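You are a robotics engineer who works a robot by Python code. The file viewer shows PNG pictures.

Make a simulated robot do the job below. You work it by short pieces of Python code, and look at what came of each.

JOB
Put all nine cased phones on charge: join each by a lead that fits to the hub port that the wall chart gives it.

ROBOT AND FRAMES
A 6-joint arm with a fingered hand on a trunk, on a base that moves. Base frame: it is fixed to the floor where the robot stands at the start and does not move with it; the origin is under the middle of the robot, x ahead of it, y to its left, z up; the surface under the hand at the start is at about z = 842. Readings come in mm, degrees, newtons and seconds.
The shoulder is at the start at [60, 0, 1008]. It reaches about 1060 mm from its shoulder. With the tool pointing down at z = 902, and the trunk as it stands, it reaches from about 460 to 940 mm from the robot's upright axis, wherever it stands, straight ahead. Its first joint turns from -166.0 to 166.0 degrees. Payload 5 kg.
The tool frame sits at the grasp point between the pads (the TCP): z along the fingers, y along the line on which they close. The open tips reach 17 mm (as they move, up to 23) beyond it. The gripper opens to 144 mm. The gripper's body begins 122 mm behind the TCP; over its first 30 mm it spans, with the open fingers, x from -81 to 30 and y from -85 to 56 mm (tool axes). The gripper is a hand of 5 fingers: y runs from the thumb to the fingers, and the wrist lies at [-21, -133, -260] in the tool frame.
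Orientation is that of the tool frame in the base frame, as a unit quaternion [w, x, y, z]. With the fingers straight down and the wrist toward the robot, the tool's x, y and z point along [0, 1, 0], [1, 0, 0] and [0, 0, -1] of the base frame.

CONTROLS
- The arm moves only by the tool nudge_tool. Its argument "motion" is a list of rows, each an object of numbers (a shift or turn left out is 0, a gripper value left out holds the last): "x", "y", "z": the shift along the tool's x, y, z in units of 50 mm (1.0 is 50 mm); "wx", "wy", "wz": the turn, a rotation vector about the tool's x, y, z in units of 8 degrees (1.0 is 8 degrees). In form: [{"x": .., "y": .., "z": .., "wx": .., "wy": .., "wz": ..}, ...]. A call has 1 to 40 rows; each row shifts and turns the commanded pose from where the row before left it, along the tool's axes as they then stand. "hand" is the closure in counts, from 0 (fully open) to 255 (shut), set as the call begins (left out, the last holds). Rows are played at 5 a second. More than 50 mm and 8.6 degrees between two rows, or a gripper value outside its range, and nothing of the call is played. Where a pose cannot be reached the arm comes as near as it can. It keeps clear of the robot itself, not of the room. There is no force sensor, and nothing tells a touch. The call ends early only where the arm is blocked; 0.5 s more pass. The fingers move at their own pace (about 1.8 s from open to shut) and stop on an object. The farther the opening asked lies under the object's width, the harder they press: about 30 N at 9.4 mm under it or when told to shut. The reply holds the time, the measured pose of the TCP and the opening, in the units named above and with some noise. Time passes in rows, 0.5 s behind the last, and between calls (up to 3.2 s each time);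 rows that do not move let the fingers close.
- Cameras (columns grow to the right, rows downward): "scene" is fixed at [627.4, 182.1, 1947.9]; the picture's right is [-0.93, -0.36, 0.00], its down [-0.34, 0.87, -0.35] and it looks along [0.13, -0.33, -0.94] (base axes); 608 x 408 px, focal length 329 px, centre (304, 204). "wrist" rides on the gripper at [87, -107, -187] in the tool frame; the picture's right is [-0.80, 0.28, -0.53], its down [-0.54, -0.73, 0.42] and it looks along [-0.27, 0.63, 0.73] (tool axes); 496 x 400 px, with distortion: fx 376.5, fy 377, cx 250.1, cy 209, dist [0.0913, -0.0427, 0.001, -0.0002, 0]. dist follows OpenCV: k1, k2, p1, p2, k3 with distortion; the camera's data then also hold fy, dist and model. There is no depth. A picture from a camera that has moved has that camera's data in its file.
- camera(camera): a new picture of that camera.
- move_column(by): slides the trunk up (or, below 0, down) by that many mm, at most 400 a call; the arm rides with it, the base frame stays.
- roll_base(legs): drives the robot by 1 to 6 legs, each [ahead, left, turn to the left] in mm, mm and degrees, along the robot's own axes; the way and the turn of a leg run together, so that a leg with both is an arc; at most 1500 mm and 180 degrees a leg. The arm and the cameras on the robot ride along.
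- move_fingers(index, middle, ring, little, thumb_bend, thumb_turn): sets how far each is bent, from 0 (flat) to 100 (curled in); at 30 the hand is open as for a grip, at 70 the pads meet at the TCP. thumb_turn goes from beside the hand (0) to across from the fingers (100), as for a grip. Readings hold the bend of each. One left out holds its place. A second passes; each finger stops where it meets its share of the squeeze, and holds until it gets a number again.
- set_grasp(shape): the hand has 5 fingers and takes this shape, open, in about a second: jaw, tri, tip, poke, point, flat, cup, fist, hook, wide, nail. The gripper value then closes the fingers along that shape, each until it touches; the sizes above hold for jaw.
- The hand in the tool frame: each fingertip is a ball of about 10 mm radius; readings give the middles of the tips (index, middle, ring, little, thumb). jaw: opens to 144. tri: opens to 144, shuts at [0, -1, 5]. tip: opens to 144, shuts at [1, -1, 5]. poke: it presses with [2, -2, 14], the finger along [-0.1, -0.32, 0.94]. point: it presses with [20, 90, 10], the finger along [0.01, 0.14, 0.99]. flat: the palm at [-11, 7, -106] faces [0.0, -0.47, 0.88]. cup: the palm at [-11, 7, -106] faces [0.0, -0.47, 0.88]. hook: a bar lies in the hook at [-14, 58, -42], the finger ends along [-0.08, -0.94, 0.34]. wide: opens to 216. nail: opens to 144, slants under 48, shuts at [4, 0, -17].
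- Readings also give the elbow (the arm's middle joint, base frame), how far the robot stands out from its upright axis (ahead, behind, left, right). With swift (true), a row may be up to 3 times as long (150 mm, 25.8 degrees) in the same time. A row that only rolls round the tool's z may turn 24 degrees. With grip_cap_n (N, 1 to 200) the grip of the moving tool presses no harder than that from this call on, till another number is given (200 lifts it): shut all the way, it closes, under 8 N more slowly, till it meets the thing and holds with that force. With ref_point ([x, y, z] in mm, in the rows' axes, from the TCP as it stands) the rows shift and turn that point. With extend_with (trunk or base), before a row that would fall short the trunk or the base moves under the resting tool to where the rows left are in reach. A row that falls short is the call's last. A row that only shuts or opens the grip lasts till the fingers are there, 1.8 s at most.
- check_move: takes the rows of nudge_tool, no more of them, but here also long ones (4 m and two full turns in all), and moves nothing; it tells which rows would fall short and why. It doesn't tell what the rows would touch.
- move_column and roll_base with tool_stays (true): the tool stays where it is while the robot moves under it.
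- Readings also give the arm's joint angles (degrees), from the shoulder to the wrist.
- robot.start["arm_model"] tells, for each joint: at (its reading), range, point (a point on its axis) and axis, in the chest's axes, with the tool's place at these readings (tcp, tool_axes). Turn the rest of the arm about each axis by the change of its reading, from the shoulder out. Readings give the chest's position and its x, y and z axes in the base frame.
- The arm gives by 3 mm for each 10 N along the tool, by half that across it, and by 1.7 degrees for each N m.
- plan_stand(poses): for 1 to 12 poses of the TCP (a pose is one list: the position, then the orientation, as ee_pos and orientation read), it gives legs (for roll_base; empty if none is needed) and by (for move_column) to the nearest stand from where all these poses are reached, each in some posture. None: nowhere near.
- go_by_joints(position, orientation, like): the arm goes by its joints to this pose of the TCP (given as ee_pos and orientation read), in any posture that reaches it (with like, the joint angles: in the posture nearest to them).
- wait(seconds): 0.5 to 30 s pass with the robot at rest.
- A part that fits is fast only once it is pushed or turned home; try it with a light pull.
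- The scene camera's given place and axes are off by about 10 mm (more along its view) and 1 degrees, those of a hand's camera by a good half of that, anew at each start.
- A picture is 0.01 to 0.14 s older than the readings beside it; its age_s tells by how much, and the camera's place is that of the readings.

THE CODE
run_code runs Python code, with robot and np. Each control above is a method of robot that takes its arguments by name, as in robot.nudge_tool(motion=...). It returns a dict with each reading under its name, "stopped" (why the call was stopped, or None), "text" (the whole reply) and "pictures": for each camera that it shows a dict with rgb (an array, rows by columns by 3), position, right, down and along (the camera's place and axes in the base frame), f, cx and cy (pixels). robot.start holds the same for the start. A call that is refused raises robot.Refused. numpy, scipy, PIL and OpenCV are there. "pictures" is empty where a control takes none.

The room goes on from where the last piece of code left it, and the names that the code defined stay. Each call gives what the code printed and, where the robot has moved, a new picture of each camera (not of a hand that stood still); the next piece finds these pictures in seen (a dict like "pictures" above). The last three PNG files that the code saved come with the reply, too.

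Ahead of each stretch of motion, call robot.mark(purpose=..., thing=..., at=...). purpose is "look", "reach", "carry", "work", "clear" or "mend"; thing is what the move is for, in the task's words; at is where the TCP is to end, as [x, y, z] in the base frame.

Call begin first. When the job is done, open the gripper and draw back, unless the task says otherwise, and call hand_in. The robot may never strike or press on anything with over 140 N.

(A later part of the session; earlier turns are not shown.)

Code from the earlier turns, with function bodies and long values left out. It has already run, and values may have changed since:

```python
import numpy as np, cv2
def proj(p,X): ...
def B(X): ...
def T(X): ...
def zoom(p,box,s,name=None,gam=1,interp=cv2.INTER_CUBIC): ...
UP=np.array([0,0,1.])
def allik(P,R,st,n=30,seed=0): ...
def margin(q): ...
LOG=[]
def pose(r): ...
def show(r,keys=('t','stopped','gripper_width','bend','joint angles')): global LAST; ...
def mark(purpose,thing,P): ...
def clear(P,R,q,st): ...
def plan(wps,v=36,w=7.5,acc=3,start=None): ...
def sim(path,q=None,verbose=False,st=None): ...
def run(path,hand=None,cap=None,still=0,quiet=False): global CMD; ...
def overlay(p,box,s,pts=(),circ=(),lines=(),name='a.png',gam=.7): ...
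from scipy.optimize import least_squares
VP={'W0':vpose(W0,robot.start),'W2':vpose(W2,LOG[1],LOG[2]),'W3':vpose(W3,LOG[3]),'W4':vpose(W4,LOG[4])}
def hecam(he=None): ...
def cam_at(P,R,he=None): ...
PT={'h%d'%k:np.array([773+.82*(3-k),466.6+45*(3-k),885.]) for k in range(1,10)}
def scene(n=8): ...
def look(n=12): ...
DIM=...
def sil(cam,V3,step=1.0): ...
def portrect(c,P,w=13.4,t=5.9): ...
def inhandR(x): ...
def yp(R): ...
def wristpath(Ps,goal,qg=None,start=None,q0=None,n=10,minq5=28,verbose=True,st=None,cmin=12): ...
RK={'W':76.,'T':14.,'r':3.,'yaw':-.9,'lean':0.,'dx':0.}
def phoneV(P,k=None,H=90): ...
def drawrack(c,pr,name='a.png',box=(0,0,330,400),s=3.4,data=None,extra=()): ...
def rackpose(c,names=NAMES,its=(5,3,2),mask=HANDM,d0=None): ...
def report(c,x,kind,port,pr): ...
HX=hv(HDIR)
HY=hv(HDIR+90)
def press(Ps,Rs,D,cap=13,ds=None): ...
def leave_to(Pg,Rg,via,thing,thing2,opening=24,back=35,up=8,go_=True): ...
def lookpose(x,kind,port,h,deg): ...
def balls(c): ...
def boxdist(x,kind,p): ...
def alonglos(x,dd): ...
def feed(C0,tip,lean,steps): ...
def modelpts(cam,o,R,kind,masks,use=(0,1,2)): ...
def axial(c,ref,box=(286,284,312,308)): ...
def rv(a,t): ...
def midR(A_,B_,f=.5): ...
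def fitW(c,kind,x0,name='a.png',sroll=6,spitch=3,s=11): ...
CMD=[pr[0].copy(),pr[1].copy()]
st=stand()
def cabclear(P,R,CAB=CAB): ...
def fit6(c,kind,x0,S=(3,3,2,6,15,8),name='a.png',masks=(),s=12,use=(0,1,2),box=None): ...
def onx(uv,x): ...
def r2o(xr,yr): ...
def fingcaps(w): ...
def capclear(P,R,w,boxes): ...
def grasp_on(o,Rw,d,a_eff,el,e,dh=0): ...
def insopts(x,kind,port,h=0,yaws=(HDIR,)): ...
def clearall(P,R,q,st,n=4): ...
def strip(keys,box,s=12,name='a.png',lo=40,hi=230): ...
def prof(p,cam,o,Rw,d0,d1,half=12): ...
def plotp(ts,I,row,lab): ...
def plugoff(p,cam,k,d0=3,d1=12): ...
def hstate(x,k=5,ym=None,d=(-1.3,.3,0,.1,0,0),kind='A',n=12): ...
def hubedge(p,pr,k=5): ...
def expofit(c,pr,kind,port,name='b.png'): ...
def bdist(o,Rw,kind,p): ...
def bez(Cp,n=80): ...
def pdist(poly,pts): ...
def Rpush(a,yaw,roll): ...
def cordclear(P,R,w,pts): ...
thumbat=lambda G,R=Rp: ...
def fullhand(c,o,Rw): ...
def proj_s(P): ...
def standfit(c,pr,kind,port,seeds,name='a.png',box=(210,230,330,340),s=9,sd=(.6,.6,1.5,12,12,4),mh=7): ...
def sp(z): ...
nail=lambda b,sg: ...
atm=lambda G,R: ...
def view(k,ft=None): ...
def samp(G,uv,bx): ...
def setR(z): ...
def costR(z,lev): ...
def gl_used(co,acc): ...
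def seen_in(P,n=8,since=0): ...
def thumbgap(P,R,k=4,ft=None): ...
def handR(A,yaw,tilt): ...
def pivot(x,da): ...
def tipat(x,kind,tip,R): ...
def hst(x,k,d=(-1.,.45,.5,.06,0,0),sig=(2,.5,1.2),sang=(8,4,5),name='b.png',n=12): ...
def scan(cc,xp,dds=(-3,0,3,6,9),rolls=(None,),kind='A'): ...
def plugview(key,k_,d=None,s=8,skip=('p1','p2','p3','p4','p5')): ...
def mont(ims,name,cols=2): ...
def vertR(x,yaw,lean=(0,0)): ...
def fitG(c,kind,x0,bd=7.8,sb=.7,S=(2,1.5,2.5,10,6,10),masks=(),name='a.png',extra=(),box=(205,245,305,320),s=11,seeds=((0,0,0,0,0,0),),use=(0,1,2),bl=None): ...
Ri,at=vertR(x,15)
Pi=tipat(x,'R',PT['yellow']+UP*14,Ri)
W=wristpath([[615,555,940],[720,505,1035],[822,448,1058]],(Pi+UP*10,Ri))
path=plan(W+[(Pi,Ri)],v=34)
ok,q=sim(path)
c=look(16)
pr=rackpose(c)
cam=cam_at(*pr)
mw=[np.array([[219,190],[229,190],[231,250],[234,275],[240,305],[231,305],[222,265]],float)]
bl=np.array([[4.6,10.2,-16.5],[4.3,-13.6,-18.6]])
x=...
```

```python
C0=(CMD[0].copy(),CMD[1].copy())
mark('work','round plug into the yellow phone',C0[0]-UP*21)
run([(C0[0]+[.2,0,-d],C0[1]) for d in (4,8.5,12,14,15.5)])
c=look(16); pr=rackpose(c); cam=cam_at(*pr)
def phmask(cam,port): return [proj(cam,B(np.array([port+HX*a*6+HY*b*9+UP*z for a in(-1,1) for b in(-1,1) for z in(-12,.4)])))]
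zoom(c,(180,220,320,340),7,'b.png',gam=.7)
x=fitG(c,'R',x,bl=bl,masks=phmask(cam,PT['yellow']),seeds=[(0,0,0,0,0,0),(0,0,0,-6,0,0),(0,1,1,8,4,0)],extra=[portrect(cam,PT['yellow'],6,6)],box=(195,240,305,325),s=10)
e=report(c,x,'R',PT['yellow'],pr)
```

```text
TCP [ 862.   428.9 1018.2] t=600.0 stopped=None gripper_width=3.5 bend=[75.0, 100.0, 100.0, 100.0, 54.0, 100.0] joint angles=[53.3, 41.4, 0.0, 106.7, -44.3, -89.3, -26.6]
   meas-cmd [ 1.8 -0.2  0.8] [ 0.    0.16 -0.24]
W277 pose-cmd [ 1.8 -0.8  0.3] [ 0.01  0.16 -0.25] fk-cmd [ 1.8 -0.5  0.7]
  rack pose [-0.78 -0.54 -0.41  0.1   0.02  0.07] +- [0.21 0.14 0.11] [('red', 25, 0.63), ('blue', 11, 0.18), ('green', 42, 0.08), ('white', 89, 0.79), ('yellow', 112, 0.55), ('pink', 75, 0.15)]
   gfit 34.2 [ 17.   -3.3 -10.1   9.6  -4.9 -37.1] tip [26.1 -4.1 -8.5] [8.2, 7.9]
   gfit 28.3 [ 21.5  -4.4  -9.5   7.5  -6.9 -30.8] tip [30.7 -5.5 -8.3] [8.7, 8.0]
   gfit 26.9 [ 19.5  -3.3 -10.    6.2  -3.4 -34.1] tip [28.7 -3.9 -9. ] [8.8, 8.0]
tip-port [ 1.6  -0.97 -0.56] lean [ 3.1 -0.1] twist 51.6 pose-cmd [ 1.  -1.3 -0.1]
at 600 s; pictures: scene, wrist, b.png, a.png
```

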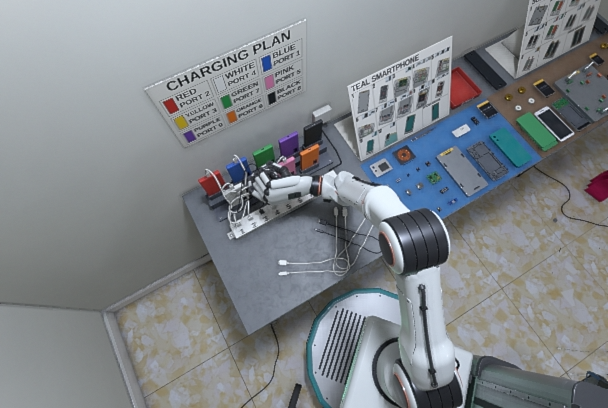

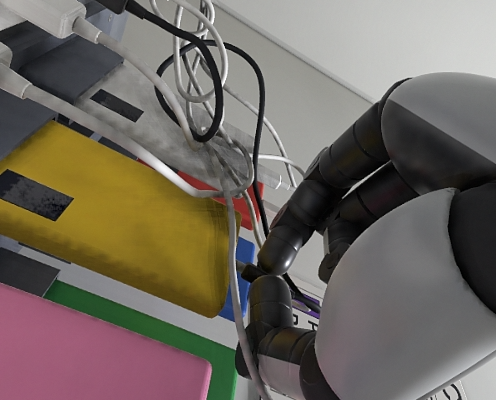

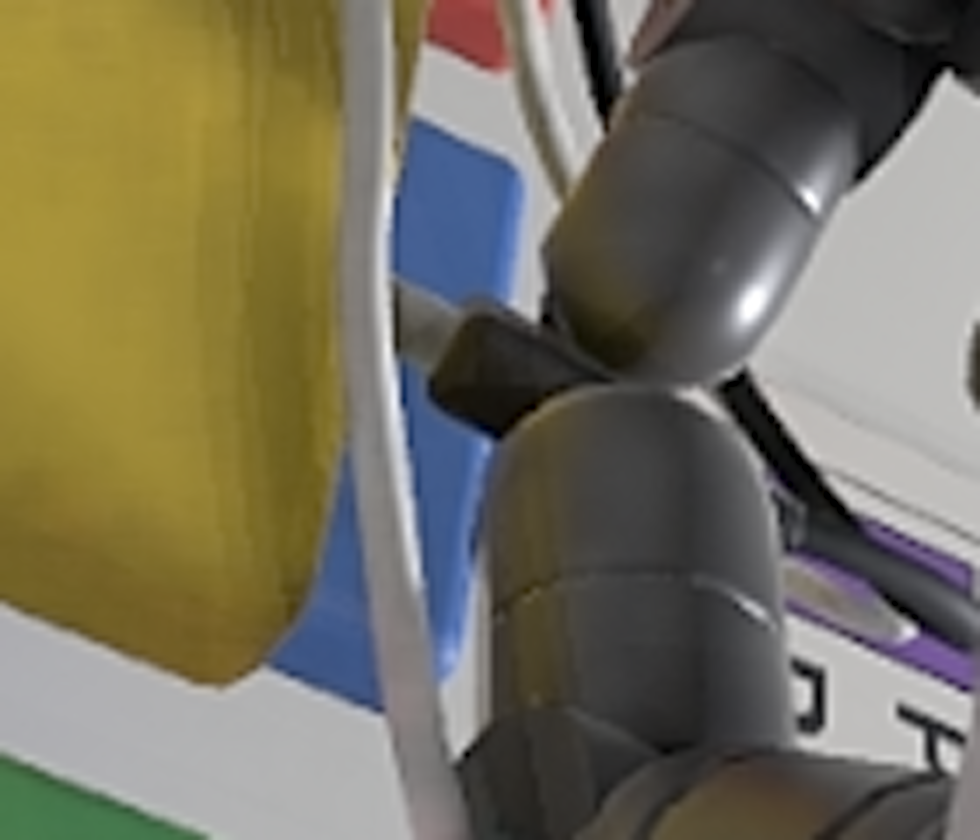

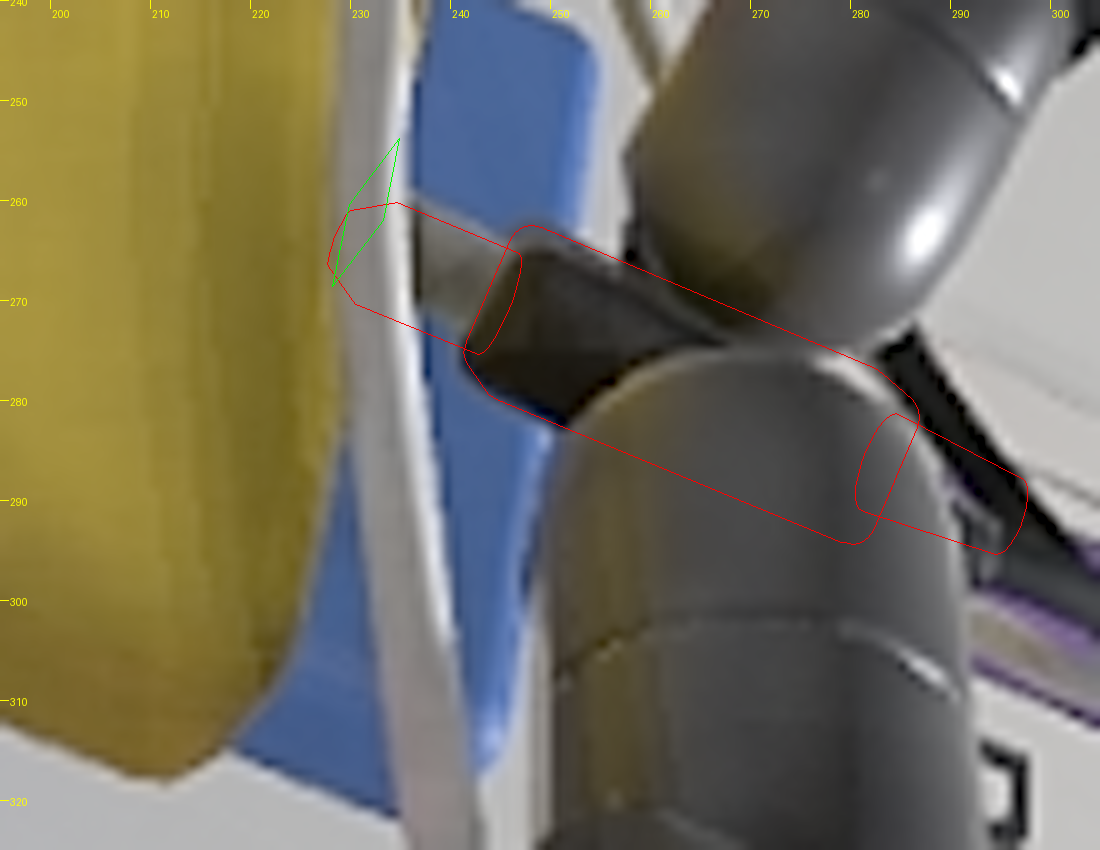

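```python
C1=CMD[0].copy(); Rr=CMD[1]
run([(C1+d,Rr) for d in np.array([[-.8,.5,2],[-2.2,1.5,2.2],[-2.2,1.5,.5],[-2.1,1.4,-1.5],[-2.0,1.3,-3.]])])
def pst(x,name_,kind='R',mw=(),n=12,seeds=((0,0,0,0,0,0),(0,0,0,-6,0,0),(0,1,1,6,3,0)),S=(1.5,1,1.5,8,5,8),bd=8):
    c=look(n); pr=rackpose(c); cam=cam_at(*pr); bl=(balls(c)+np.array(LAST['fingertips'])[[0,4]])/2
    zoom(c,(180,220,320,340),7,'b.png',gam=.7)
    x=fitG(c,kind,x,bd=bd,bl=bl,S=S,masks=phmask(cam,PT[name_])+list(mw),seeds=seeds,extra=[portrect(cam,PT[name_],*((6,6) if kind=='R' else (9.6,3.7)))],box=(195,240,305,325),s=10)
    return c,x,pr,report(c,x,kind,PT[name_],pr)
c,x,pr,e=pst(x,'yellow')
```

```text
TCP [ 858.3  430.2 1015. ] t=601.5 stopped=None gripper_width=1.2 bend=[74.0, 100.0, 100.0, 100.0, 54.0, 100.0] joint angles=[53.2, 41.3, 0.0, 107.3, -44.1, -89.5, -27.0]
   meas-cmd [ 0.1 -0.2  0.6] [ 0.    0.16 -0.24]
W278 pose-cmd [ 0.2 -1.1  1. ] [ 0.05  0.2  -0.24] fk-cmd [0.5 0.2 1.9]
  rack pose [-1.15 -0.53  0.02  0.07  0.03  0.05] +- [0.21 0.14 0.12] [('red', 24, 0.99), ('blue', 10, 0.21), ('green', 42, 0.05), ('white', 90, 0.79), ('yellow', 112, 0.46), ('pink', 72, 0.14)]
   gfit 33.0 [ 15.6  -3.6  -9.7  11.1  -3.9 -37.3] tip [24.7 -4.2 -7.9] [8.2, 7.9]
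   gfit 31.3 [ 15.4  -3.5  -9.6  10.7  -4.7 -36.2] tip [24.6 -4.3 -7.9] [8.1, 8.2]
   gfit 21.5 [ 18.8  -3.6  -9.7   6.6  -2.7 -36.4] tip [28.1 -4.  -8.7] [8.6, 8.2]
tip-port [-1.45 -0.03 -1.13] lean [4.3 1.2] twist 51.7 pose-cmd [-0.9 -1.7  1. ]
at 601 s; pictures: scene, wrist, b.png, a.png
```

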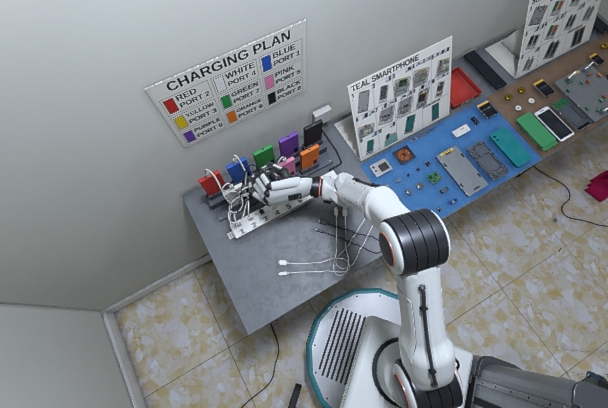

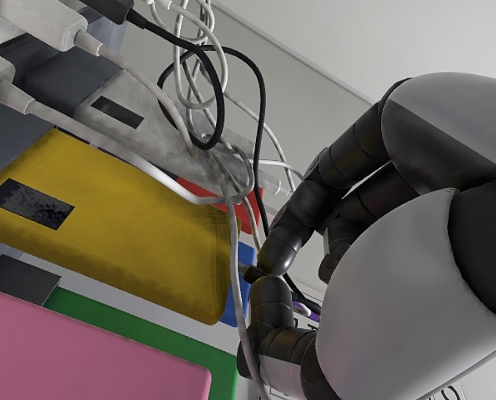

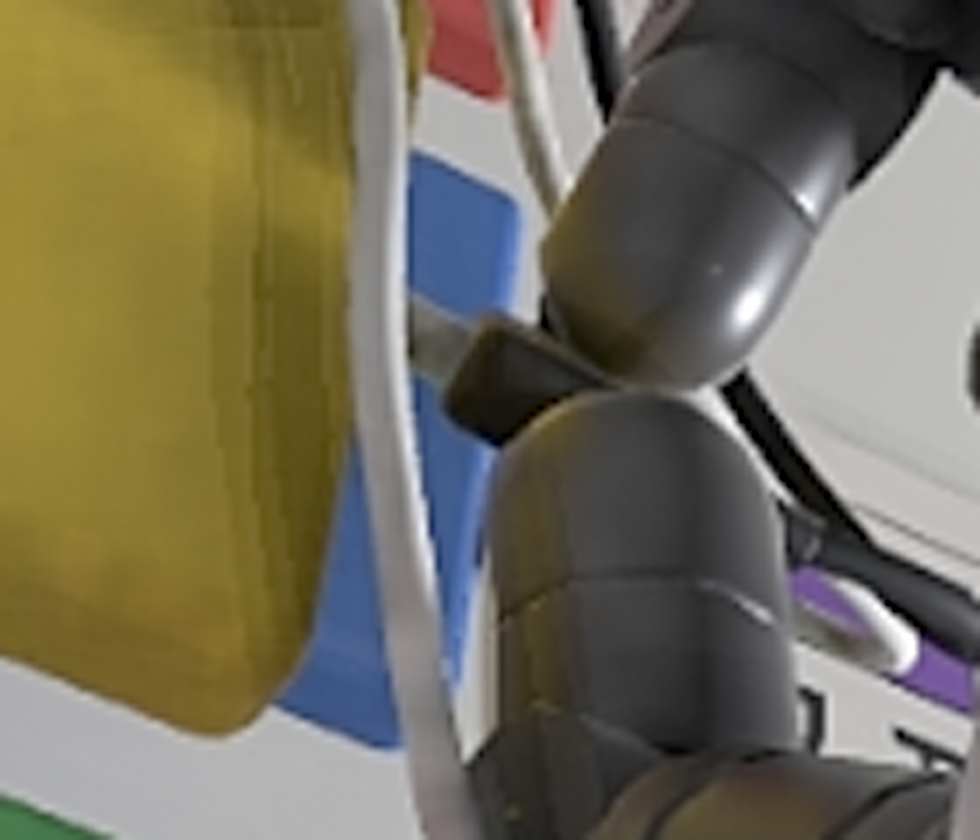

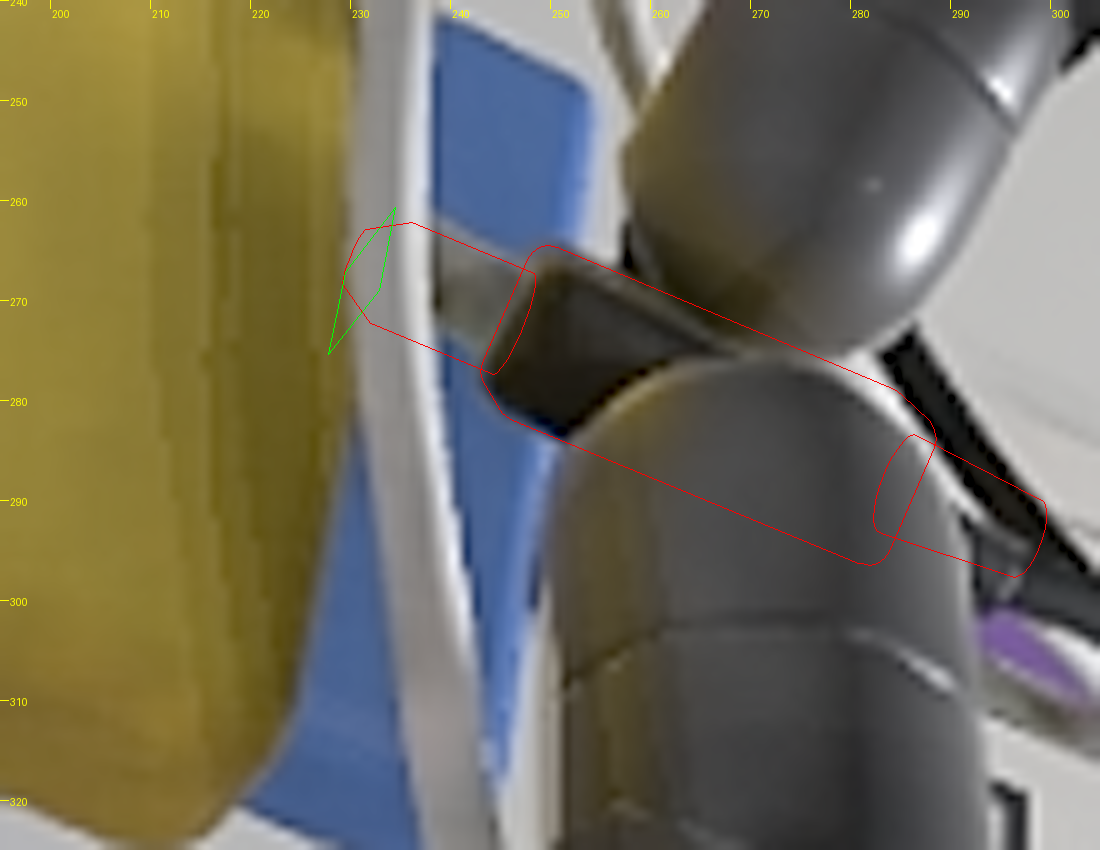

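```python
C1=CMD[0].copy(); Rr=CMD[1]
run([(C1+d,Rr) for d in np.array([[1.4,.3,.5],[2.8,.6,.3],[3.2,1.2,-.4],[2.6,.0,-1.2],[2.8,.6,-2.]])],cap=14)
c,x,pr,e=pst(x,'yellow')
```

```text
TCP [ 863.6  430.9 1015.4] t=602.9 stopped=None gripper_width=1.0 bend=[74.0, 100.0, 100.0, 100.0, 54.0, 100.0] joint angles=[53.1, 41.8, 0.0, 106.5, -44.0, -89.3, -26.9]
   meas-cmd [ 2.6 -0.1  3. ] [ 0.01 -0.02 -0.16]
W279 pose-cmd [ 1.4 -0.5  2.4] [ 0.02  0.05 -0.13] fk-cmd [ 2.2 -1.   3.3]
  rack pose [-1.   -0.82  0.42  0.09  0.02  0.03] +- [0.21 0.14 0.11] [('red', 24, 0.54), ('blue', 7, 0.22), ('green', 41, 0.06), ('white', 89, 0.64), ('yellow', 116, 0.63), ('pink', 74, 0.13)]
   gfit 31.3 [ 14.3  -3.3  -9.1  10.5  -6.4 -36.6] tip [23.4 -4.3 -7.5] [7.6, 8.0]
   gfit 31.2 [ 14.3  -3.3  -9.1  10.2  -6.4 -37.2] tip [23.4 -4.3 -7.5] [7.6, 8.0]
   gfit 26.0 [ 14.3  -3.1  -9.6   5.5  -2.9 -37. ] tip [23.5 -3.6 -8.7] [8.2, 7.9]
tip-port [ 3.29  0.8  -0.1 ] lean [ 4.3 -1.3] twist 51.0 pose-cmd [ 0.4 -1.3  2.8]
at 603 s; pictures: scene, wrist, b.png, a.png
```

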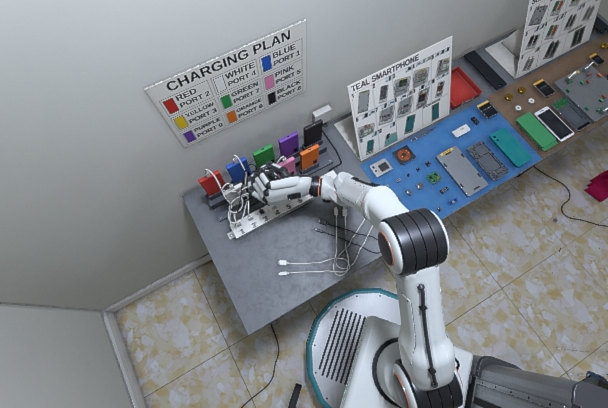

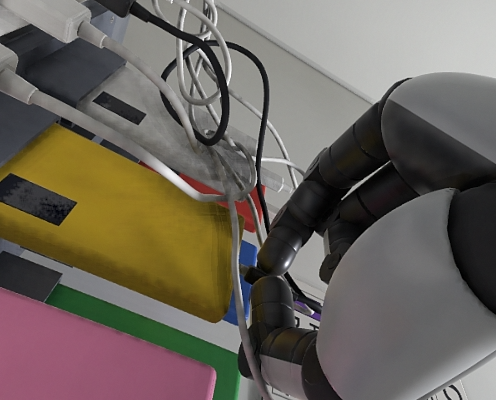

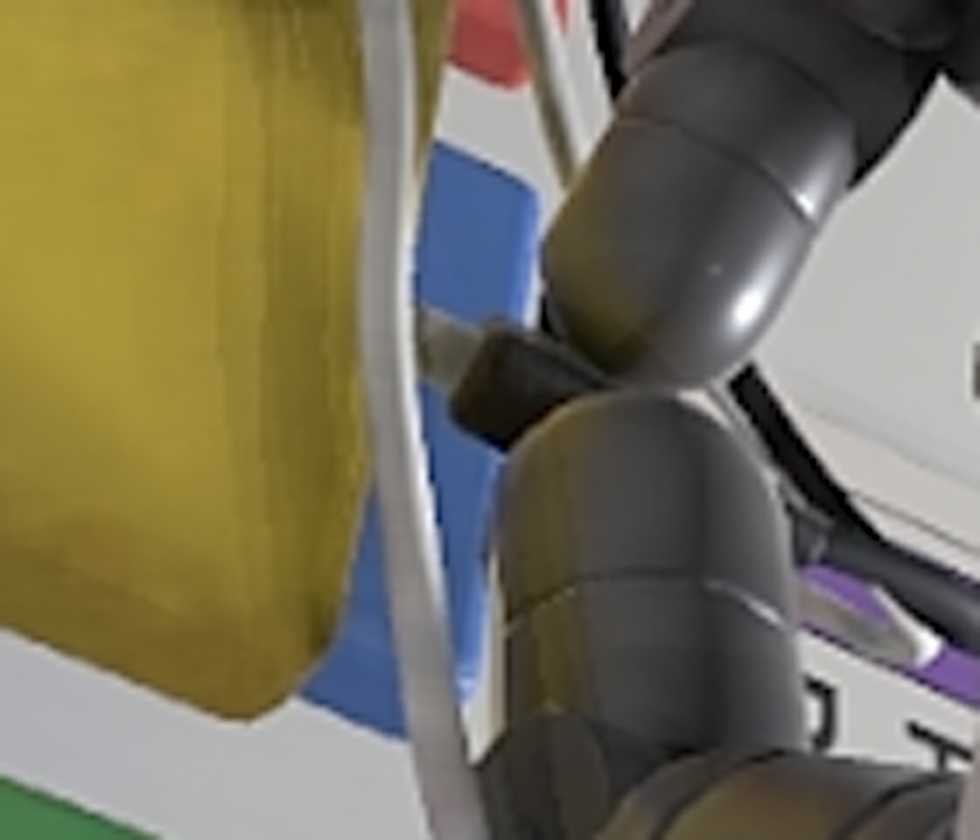

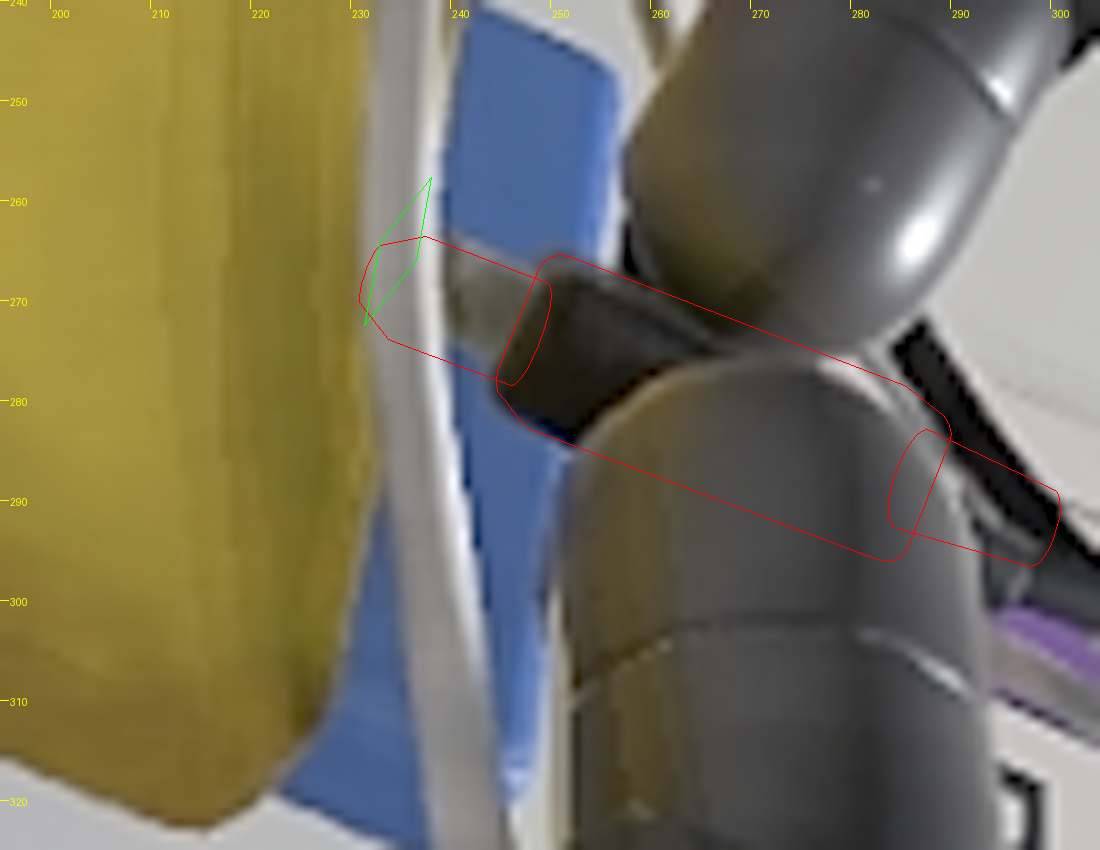

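```python
sc=scene(32); m=proj(sc,B(PT['yellow']))
overlay(sc,(int(m[0])-30,int(m[1])-30,int(m[0])+30,int(m[1])+25),15,pts=[m],name='a.png',gam=.8)
L=seen_in(PT['yellow'],n=200,since=0); out=[]
for d_,k_,uv in L:
    cm=cam_at(*VP[k_]); v=T(cm['position'])-PT['yellow']; el=np.degrees(np.arcsin(v[2]/np.linalg.norm(v)))
    if el>8: out.append((d_,k_,uv,round(el)))
print(out)
```

```text
[(119, 'W126', [130, 353], 17), (197, 'W64', [117, 390], 10), (197, 'W67', [124, 391], 9), (198, 'W62', [125, 392], 9), (198, 'W68', [119, 390], 10), (198, 'W84', [114, 391], 11), (199, 'W61', [112, 387], 10), (199, 'W85', [123, 385], 10), (200, 'W86', [120, 385], 11), (213, 'W51', [53, 281], 58)]
at 603 s; pictures: a.png
```

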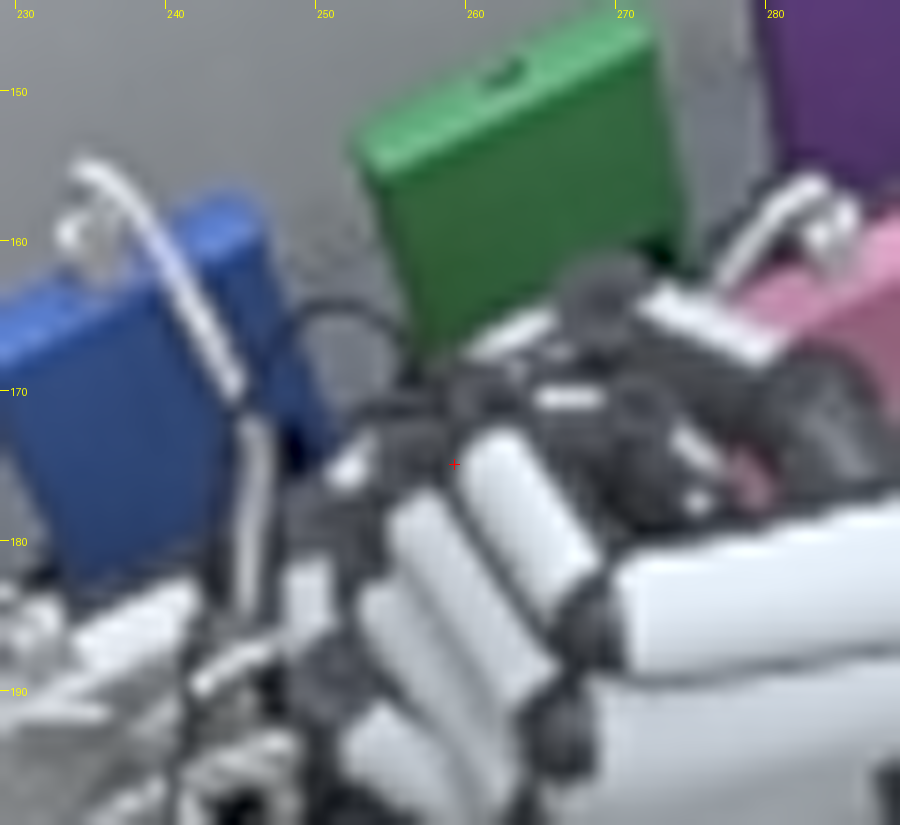

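```python
def circ(cam,port,r):
    t=np.linspace(0,2*np.pi,25); return (proj(cam,B(port+np.c_[np.cos(t),np.sin(t),0*t]*r)).tolist(),'lime')
for k_,n_ in (('W51','a.png'),('W126','b.png')):
    v=view(k_); p_=rackpose(v); cm=cam_at(*p_); m=proj(cm,B(PT['yellow'])).astype(int)
    V=B(phoneV(PT['yellow'])); p=sil(cm,V)[5]
    overlay(v,(max(0,m[0]-50),m[1]-55,m[0]+50,min(400,m[1]+55)),9,lines=[circ(cm,PT['yellow'],3.2),np.r_[p,p[:1]].tolist()],name=n_,gam=.8)
print(RK)
```

```text
rack pose [-0.75  0.02  0.34  0.07  0.02 -0.1 ] +- [0.14 0.1  0.15] [('red', 68, 0.08), ('blue', 84, 0.09), ('green', 40, 0.08), ('white', 74, 0.09), ('yellow', 74, 0.07)]
  rack pose [-0.11 -0.45  0.9   0.08  0.08  0.08] +- [0.17 0.25 0.11] [('red', 25, 0.1), ('blue', 32, 0.08), ('white', 92, 0.17), ('yellow', 93, 0.17)]
{'W': np.float64(70.10308731102982), 'T': np.float64(14.216322367355522), 'r': np.float64(4.5676797698267), 'yaw': np.float64(-0.9835517405934628), 'lean': np.float64(0.0030206044623634475), 'dx': np.float64(-0.010295593291121168)}
at 603 s; pictures: a.png, b.png
```

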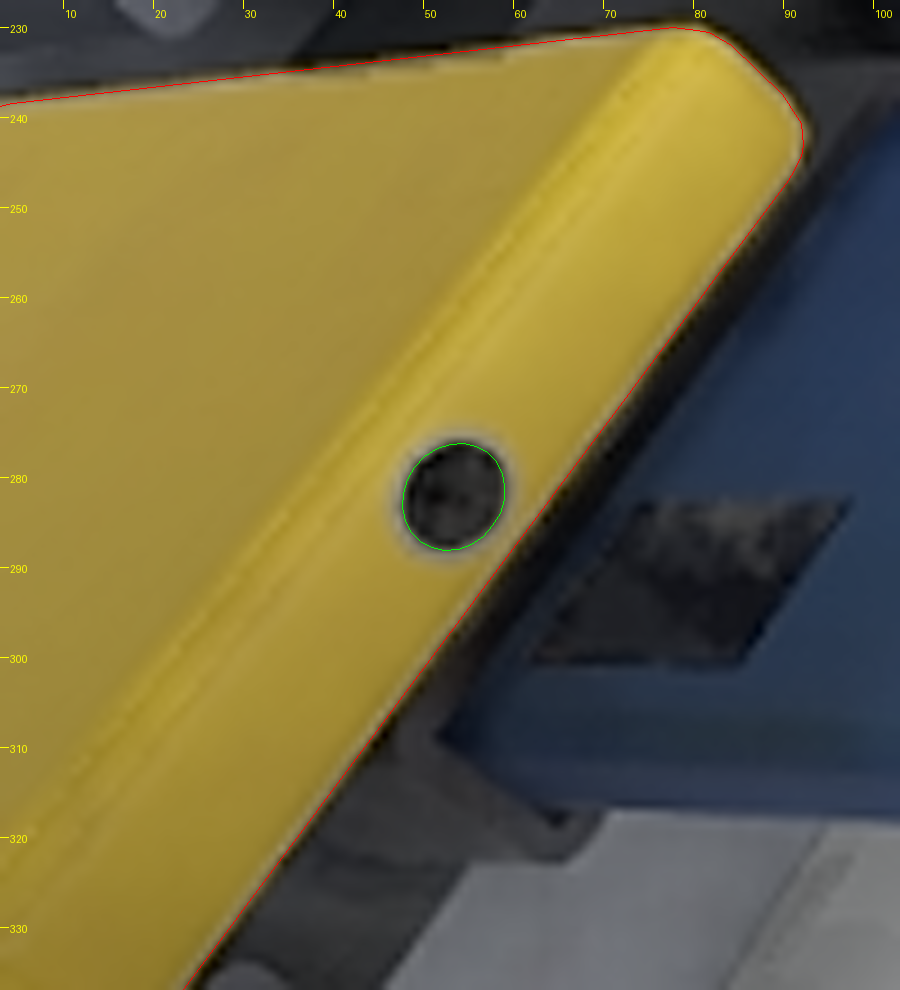

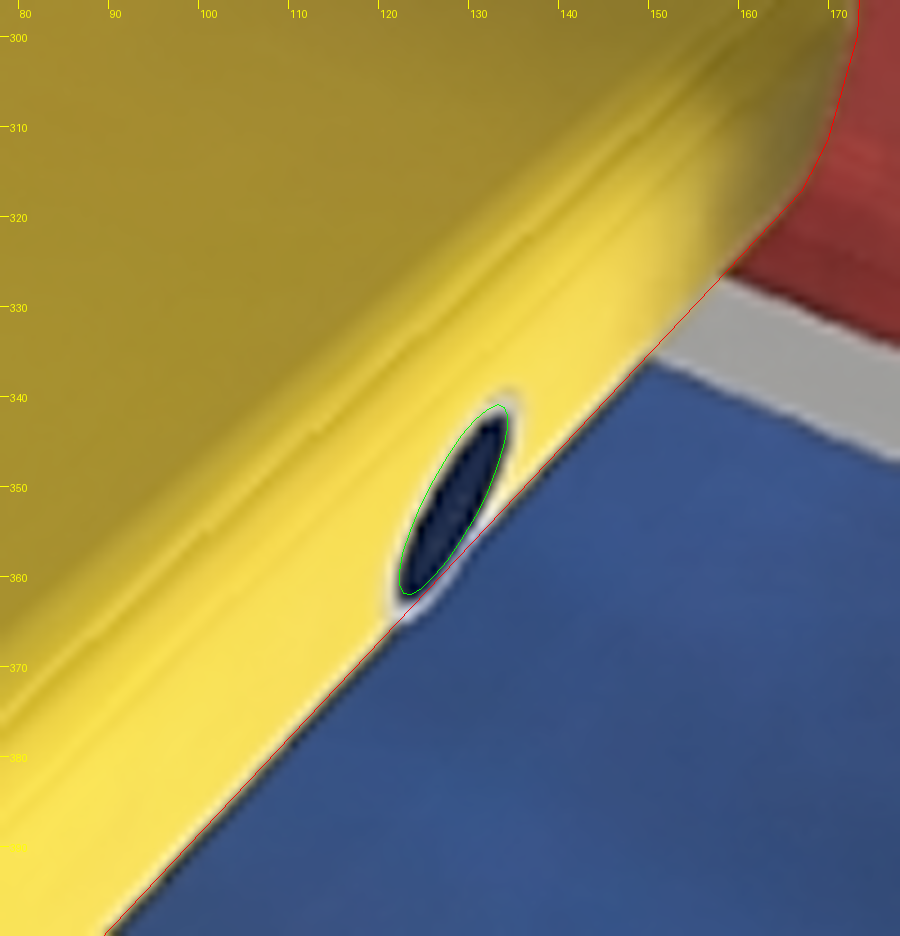

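```python
def circle(C,R,c0,r,n=6,a0=0,dz=0,end=True):
    P=[C+np.r_[c0,0]+[r*np.cos(a),r*np.sin(a),-dz*(i+1)/n] for i,a in enumerate(np.radians(a0)+np.arange(n)*2*np.pi/n)]
    if end: P.append(C+np.r_[c0,-dz])
    return [(p,R) for p in P]
C1=CMD[0].copy()
run(circle(C1,Rr,[-2.2,.7],1.5,n=6,a0=60,dz=0))
c,x,pr,e=pst(x,'yellow',seeds=((0,0,0,0,0,0),(0,0,0,-4,2,0)))
```

```text
TCP [ 859.8  430.4 1013.9] t=604.5 stopped=None gripper_width=0.4 bend=[74.0, 100.0, 100.0, 100.0, 54.0, 100.0] joint angles=[53.0, 41.6, 0.0, 107.0, -43.9, -89.3, -27.2]
   meas-cmd [ 1.  -1.3  1.5] [-0.11  0.02 -0.25]
W280 pose-cmd [ 1.5 -2.1  2. ] [-0.04  0.07 -0.3 ] fk-cmd [ 2.  -0.1  2.5]
  rack pose [-0.76  0.46 -0.24  0.1   0.05  0.05] +- [0.21 0.14 0.12] [('red', 21, 0.89), ('blue', 7, 0.13), ('green', 40, 0.07), ('white', 90, 0.72), ('yellow', 112, 0.46), ('pink', 71, 0.15)]
   gfit 31.8 [ 13.3  -3.5  -8.4  12.6  -7.2 -34.1] tip [22.3 -4.7 -6.4] [8.1, 8.0]
   gfit 28.4 [ 13.3  -3.4  -9.1   6.1  -3.9 -35.8] tip [22.5 -4.  -8.1] [8.7, 8.1]
tip-port [ 2.71  1.02 -0.22] lean [ 6.6 -1.7] twist 48.1 pose-cmd [ 0.8 -1.7  1.7]
at 604 s; pictures: scene, wrist, b.png, a.png
```

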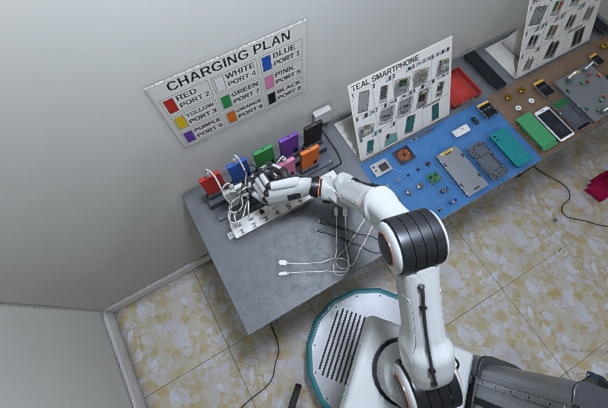

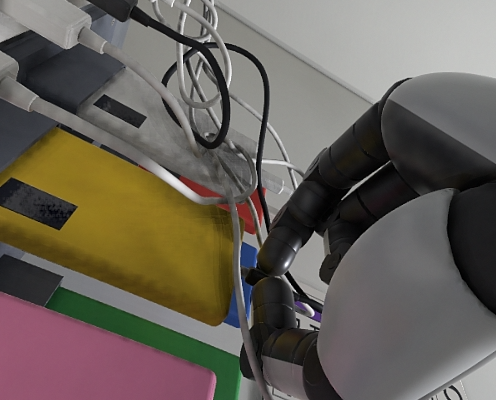

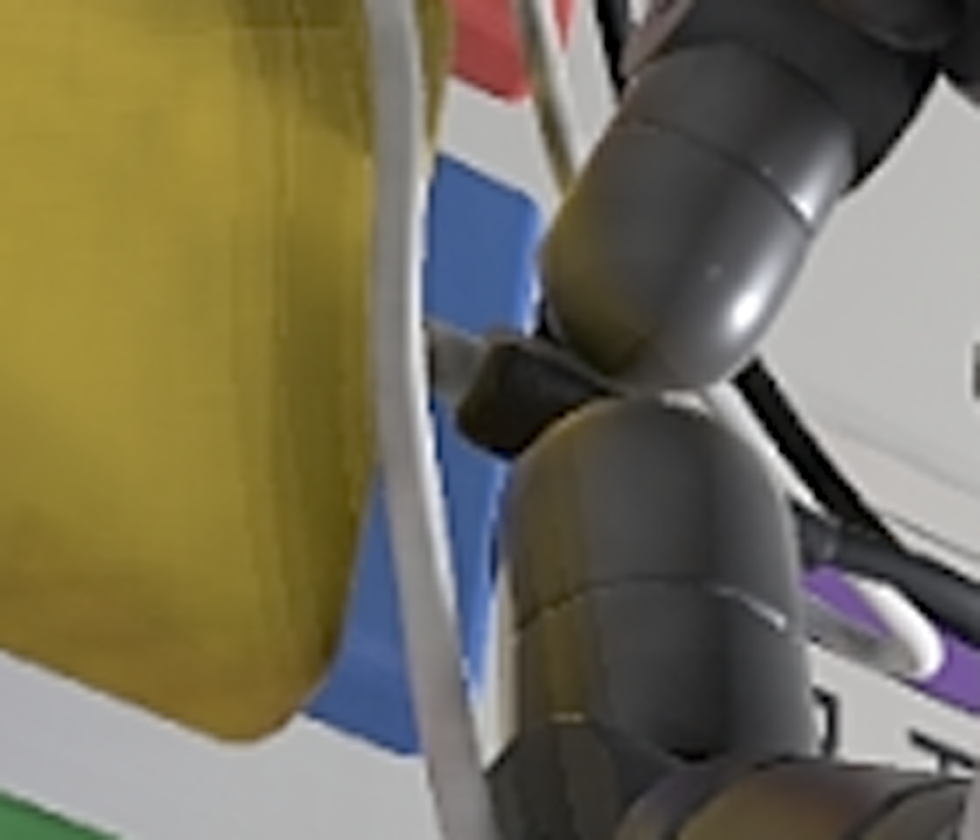

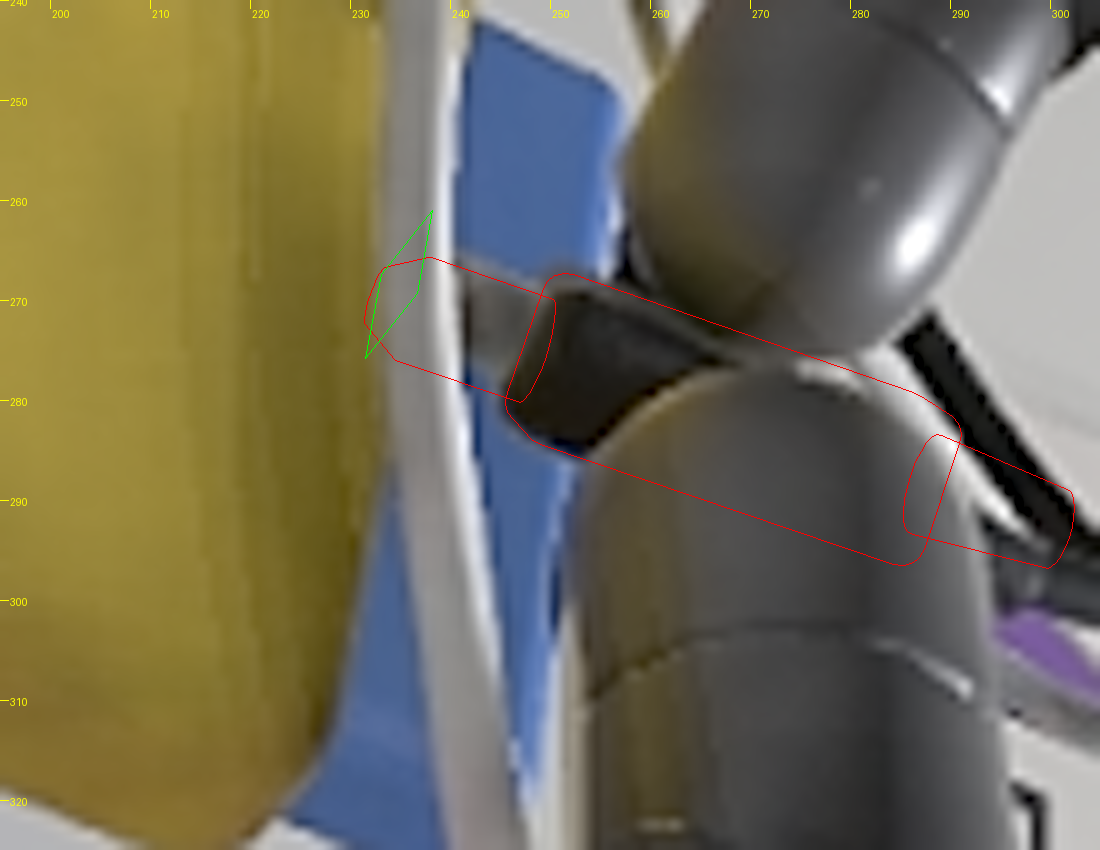

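```python
tip=PT['yellow']+e
Rn,at=vertR(x,15); print(at)
tipg=PT['yellow']+[-.3,-.3,2.2]
Pn=tipat(x,'R',tipg,Rn)+[-.6,1.0,0]; print(Pn-CMD[0])
run([(CMD[0]+UP*3,CMD[1]),((CMD[0]+Pn)/2+UP*3,midR(CMD[1],Rn)),(Pn+UP*1,Rn),(Pn,Rn)])
c,x,pr,e=pst(x,'yellow',n=16,seeds=((0,0,0,0,0,0),(0,0,0,-4,2,0),(0,.5,1,3,2,0)))
```

```text
[12.64  7.19]
[-0.45 -2.49  3.26]
TCP [ 859.5  429.9 1015.8] t=605.4 stopped=None gripper_width=0.3 bend=[74.0, 100.0, 100.0, 100.0, 55.0, 100.0] joint angles=[53.5, 40.0, 0.0, 105.6, -49.1, -86.4, -18.2]
   meas-cmd [1.2 0.7 0.2] [0.03 0.16 0.1 ]
W281 pose-cmd [ 1.4  0.3 -0. ] [0.04 0.17 0.15] fk-cmd [1.7 0.7 1.1]
  rack pose [-0.68 -1.04 -0.3   0.06  0.04  0.01] +- [0.21 0.14 0.1 ] [('red', 25, 0.91), ('blue', 9, 0.2), ('green', 37, 0.06), ('white', 88, 0.48), ('yellow', 111, 0.51), ('pink', 71, 0.15)]
   gfit 30.5 [ 13.9  -2.8  -8.2  12.7  -3.1 -37.4] tip [23.  -3.3 -6.2] [8.2, 7.9]
   gfit 29.8 [ 13.9  -3.3  -8.   14.2  -6.2 -36.2] tip [22.8 -4.3 -5.7] [8.1, 8.0]
   gfit 29.7 [ 13.9  -3.3  -8.   14.2  -6.1 -36.5] tip [22.8 -4.3 -5.8] [8.1, 7.9]
tip-port [-0.54  1.39  1.36] lean [-1.2  4.1] twist 52.6 pose-cmd [ 0.7 -0.7 -0.3]
at 605 s; pictures: scene, wrist, b.png, a.png
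```

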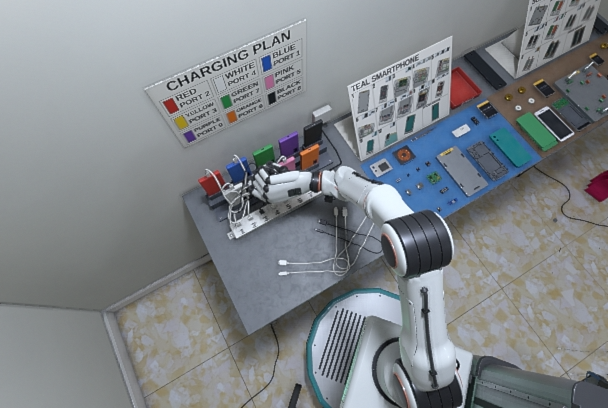

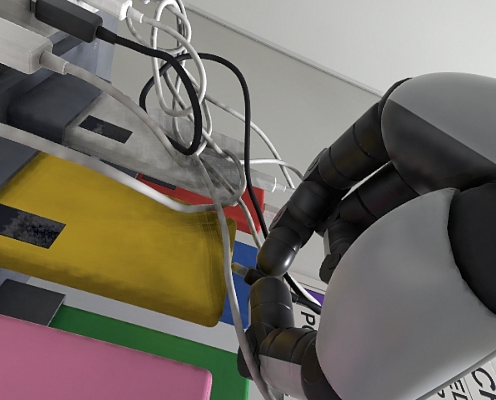

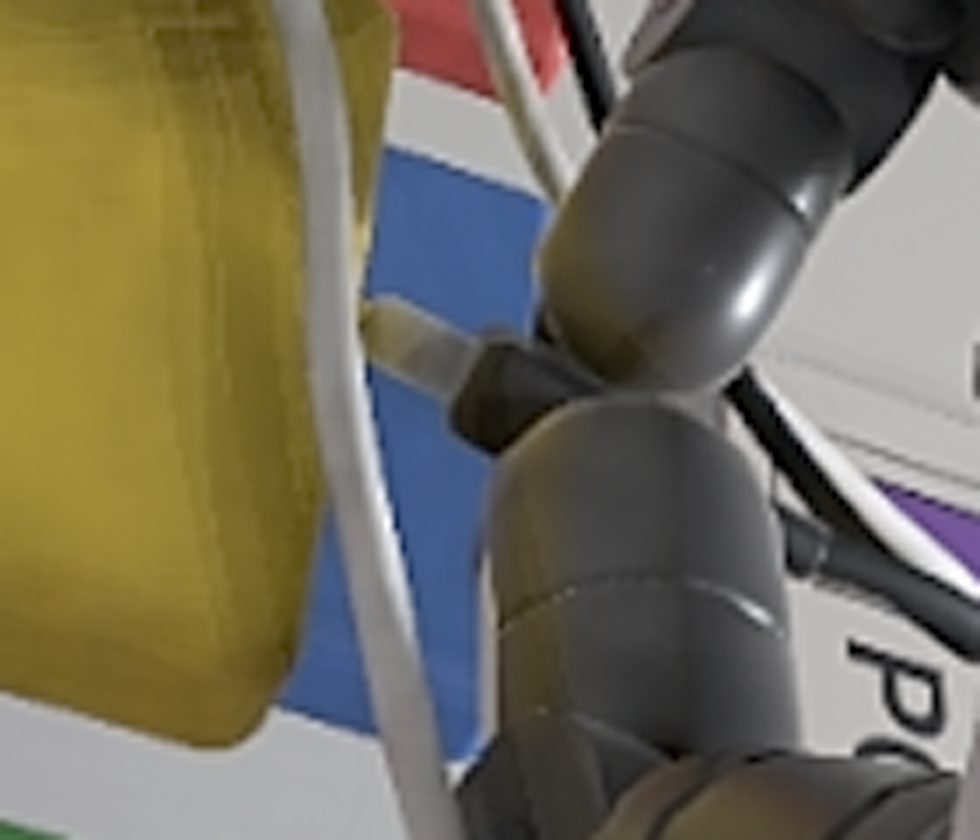

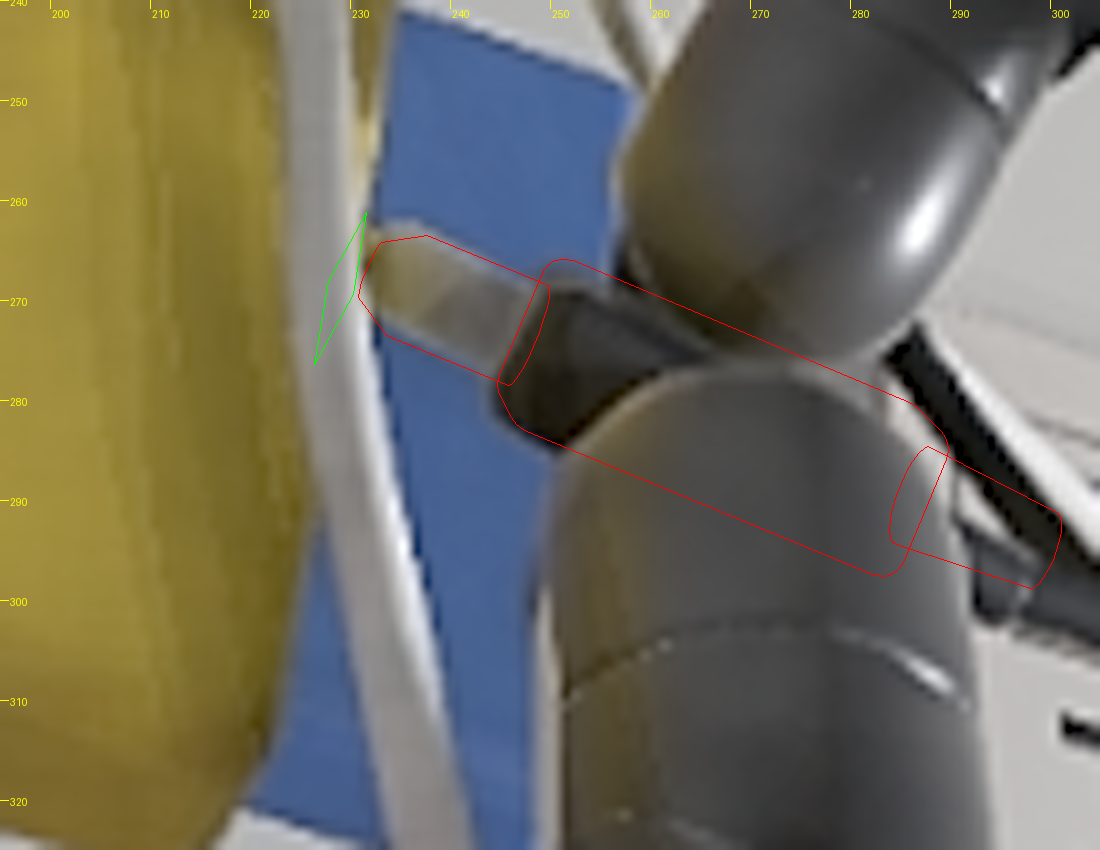

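```python
def fitpts(kind,x0,tipuv,bootuv,bl,bd=8,sa=10):
    t=hecam(); D=DIM[kind]
    def f(x):
        u=inhandR(x)[:,0]
        return np.r_[(proj(t,x[:3]+u*D['Ls'])-tipuv)/.4,(proj(t,x[:3]-u*(D['Lb']+D['Lo']))-bootuv)/.5,[(boxdist(x,kind,b)-bd)/.7 for b in bl],(x[3]-x0[3])/sa,(x[4]-x0[4])/6,(x[5]-x0[5])/3]
    return least_squares(f,x0).x
bl=(balls(c)+np.array(LAST['fingertips'])[[0,4]])/2; print(bl)
x1=fitpts('R',x,(231.0,266),(297,298.7),bl); print(x1.round(1))
cam=cam_at(*pr)
x=fitG(c,'R',x1,bd=8,bl=bl,S=(1,1,1.5,4,3,8),masks=phmask(cam,PT['yellow']),seeds=((0,0,0,0,0,0),(0,0,0,0,0,-10),(0,.5,1,3,2,0),(0,-.5,-1,-3,-2,0)),extra=[portrect(cam,PT['yellow'],6,6)],box=(220,250,305,310),s=13)
e=report(c,x,'R',PT['yellow'],pr); zoom(c,(220,250,305,310),13,'b.png',gam=.55)
```

```text
[[  4.96   9.69 -15.3 ]
 [  2.56 -13.56 -17.2 ]]
[ 14.4  -2.7  -7.3  12.9   1.1 -38.6]
   gfit 30.2 [ 13.8  -2.7  -7.8  10.2   0.2 -38.1] tip [23.  -2.7 -6.1] [9.1, 8.2]
   gfit 29.9 [ 13.7  -2.4  -7.3  11.3   0.9 -36.8] tip [22.9 -2.3 -5.5] [9.2, 8.3]
   gfit 29.8 [ 13.8  -2.4  -7.4  11.4   0.8 -36.6] tip [22.9 -2.3 -5.6] [9.1, 8.2]
   gfit 29.7 [ 13.9  -2.4  -7.3  12.1   1.4 -38.5] tip [22.9 -2.2 -5.3] [9.1, 8.2]
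tip-port [-0.67  2.04  1.45] lean [-4.4  6.6] twist 53.6 pose-cmd [ 0.7 -0.7 -0.3]
at 605 s; pictures: a.png, b.png
```

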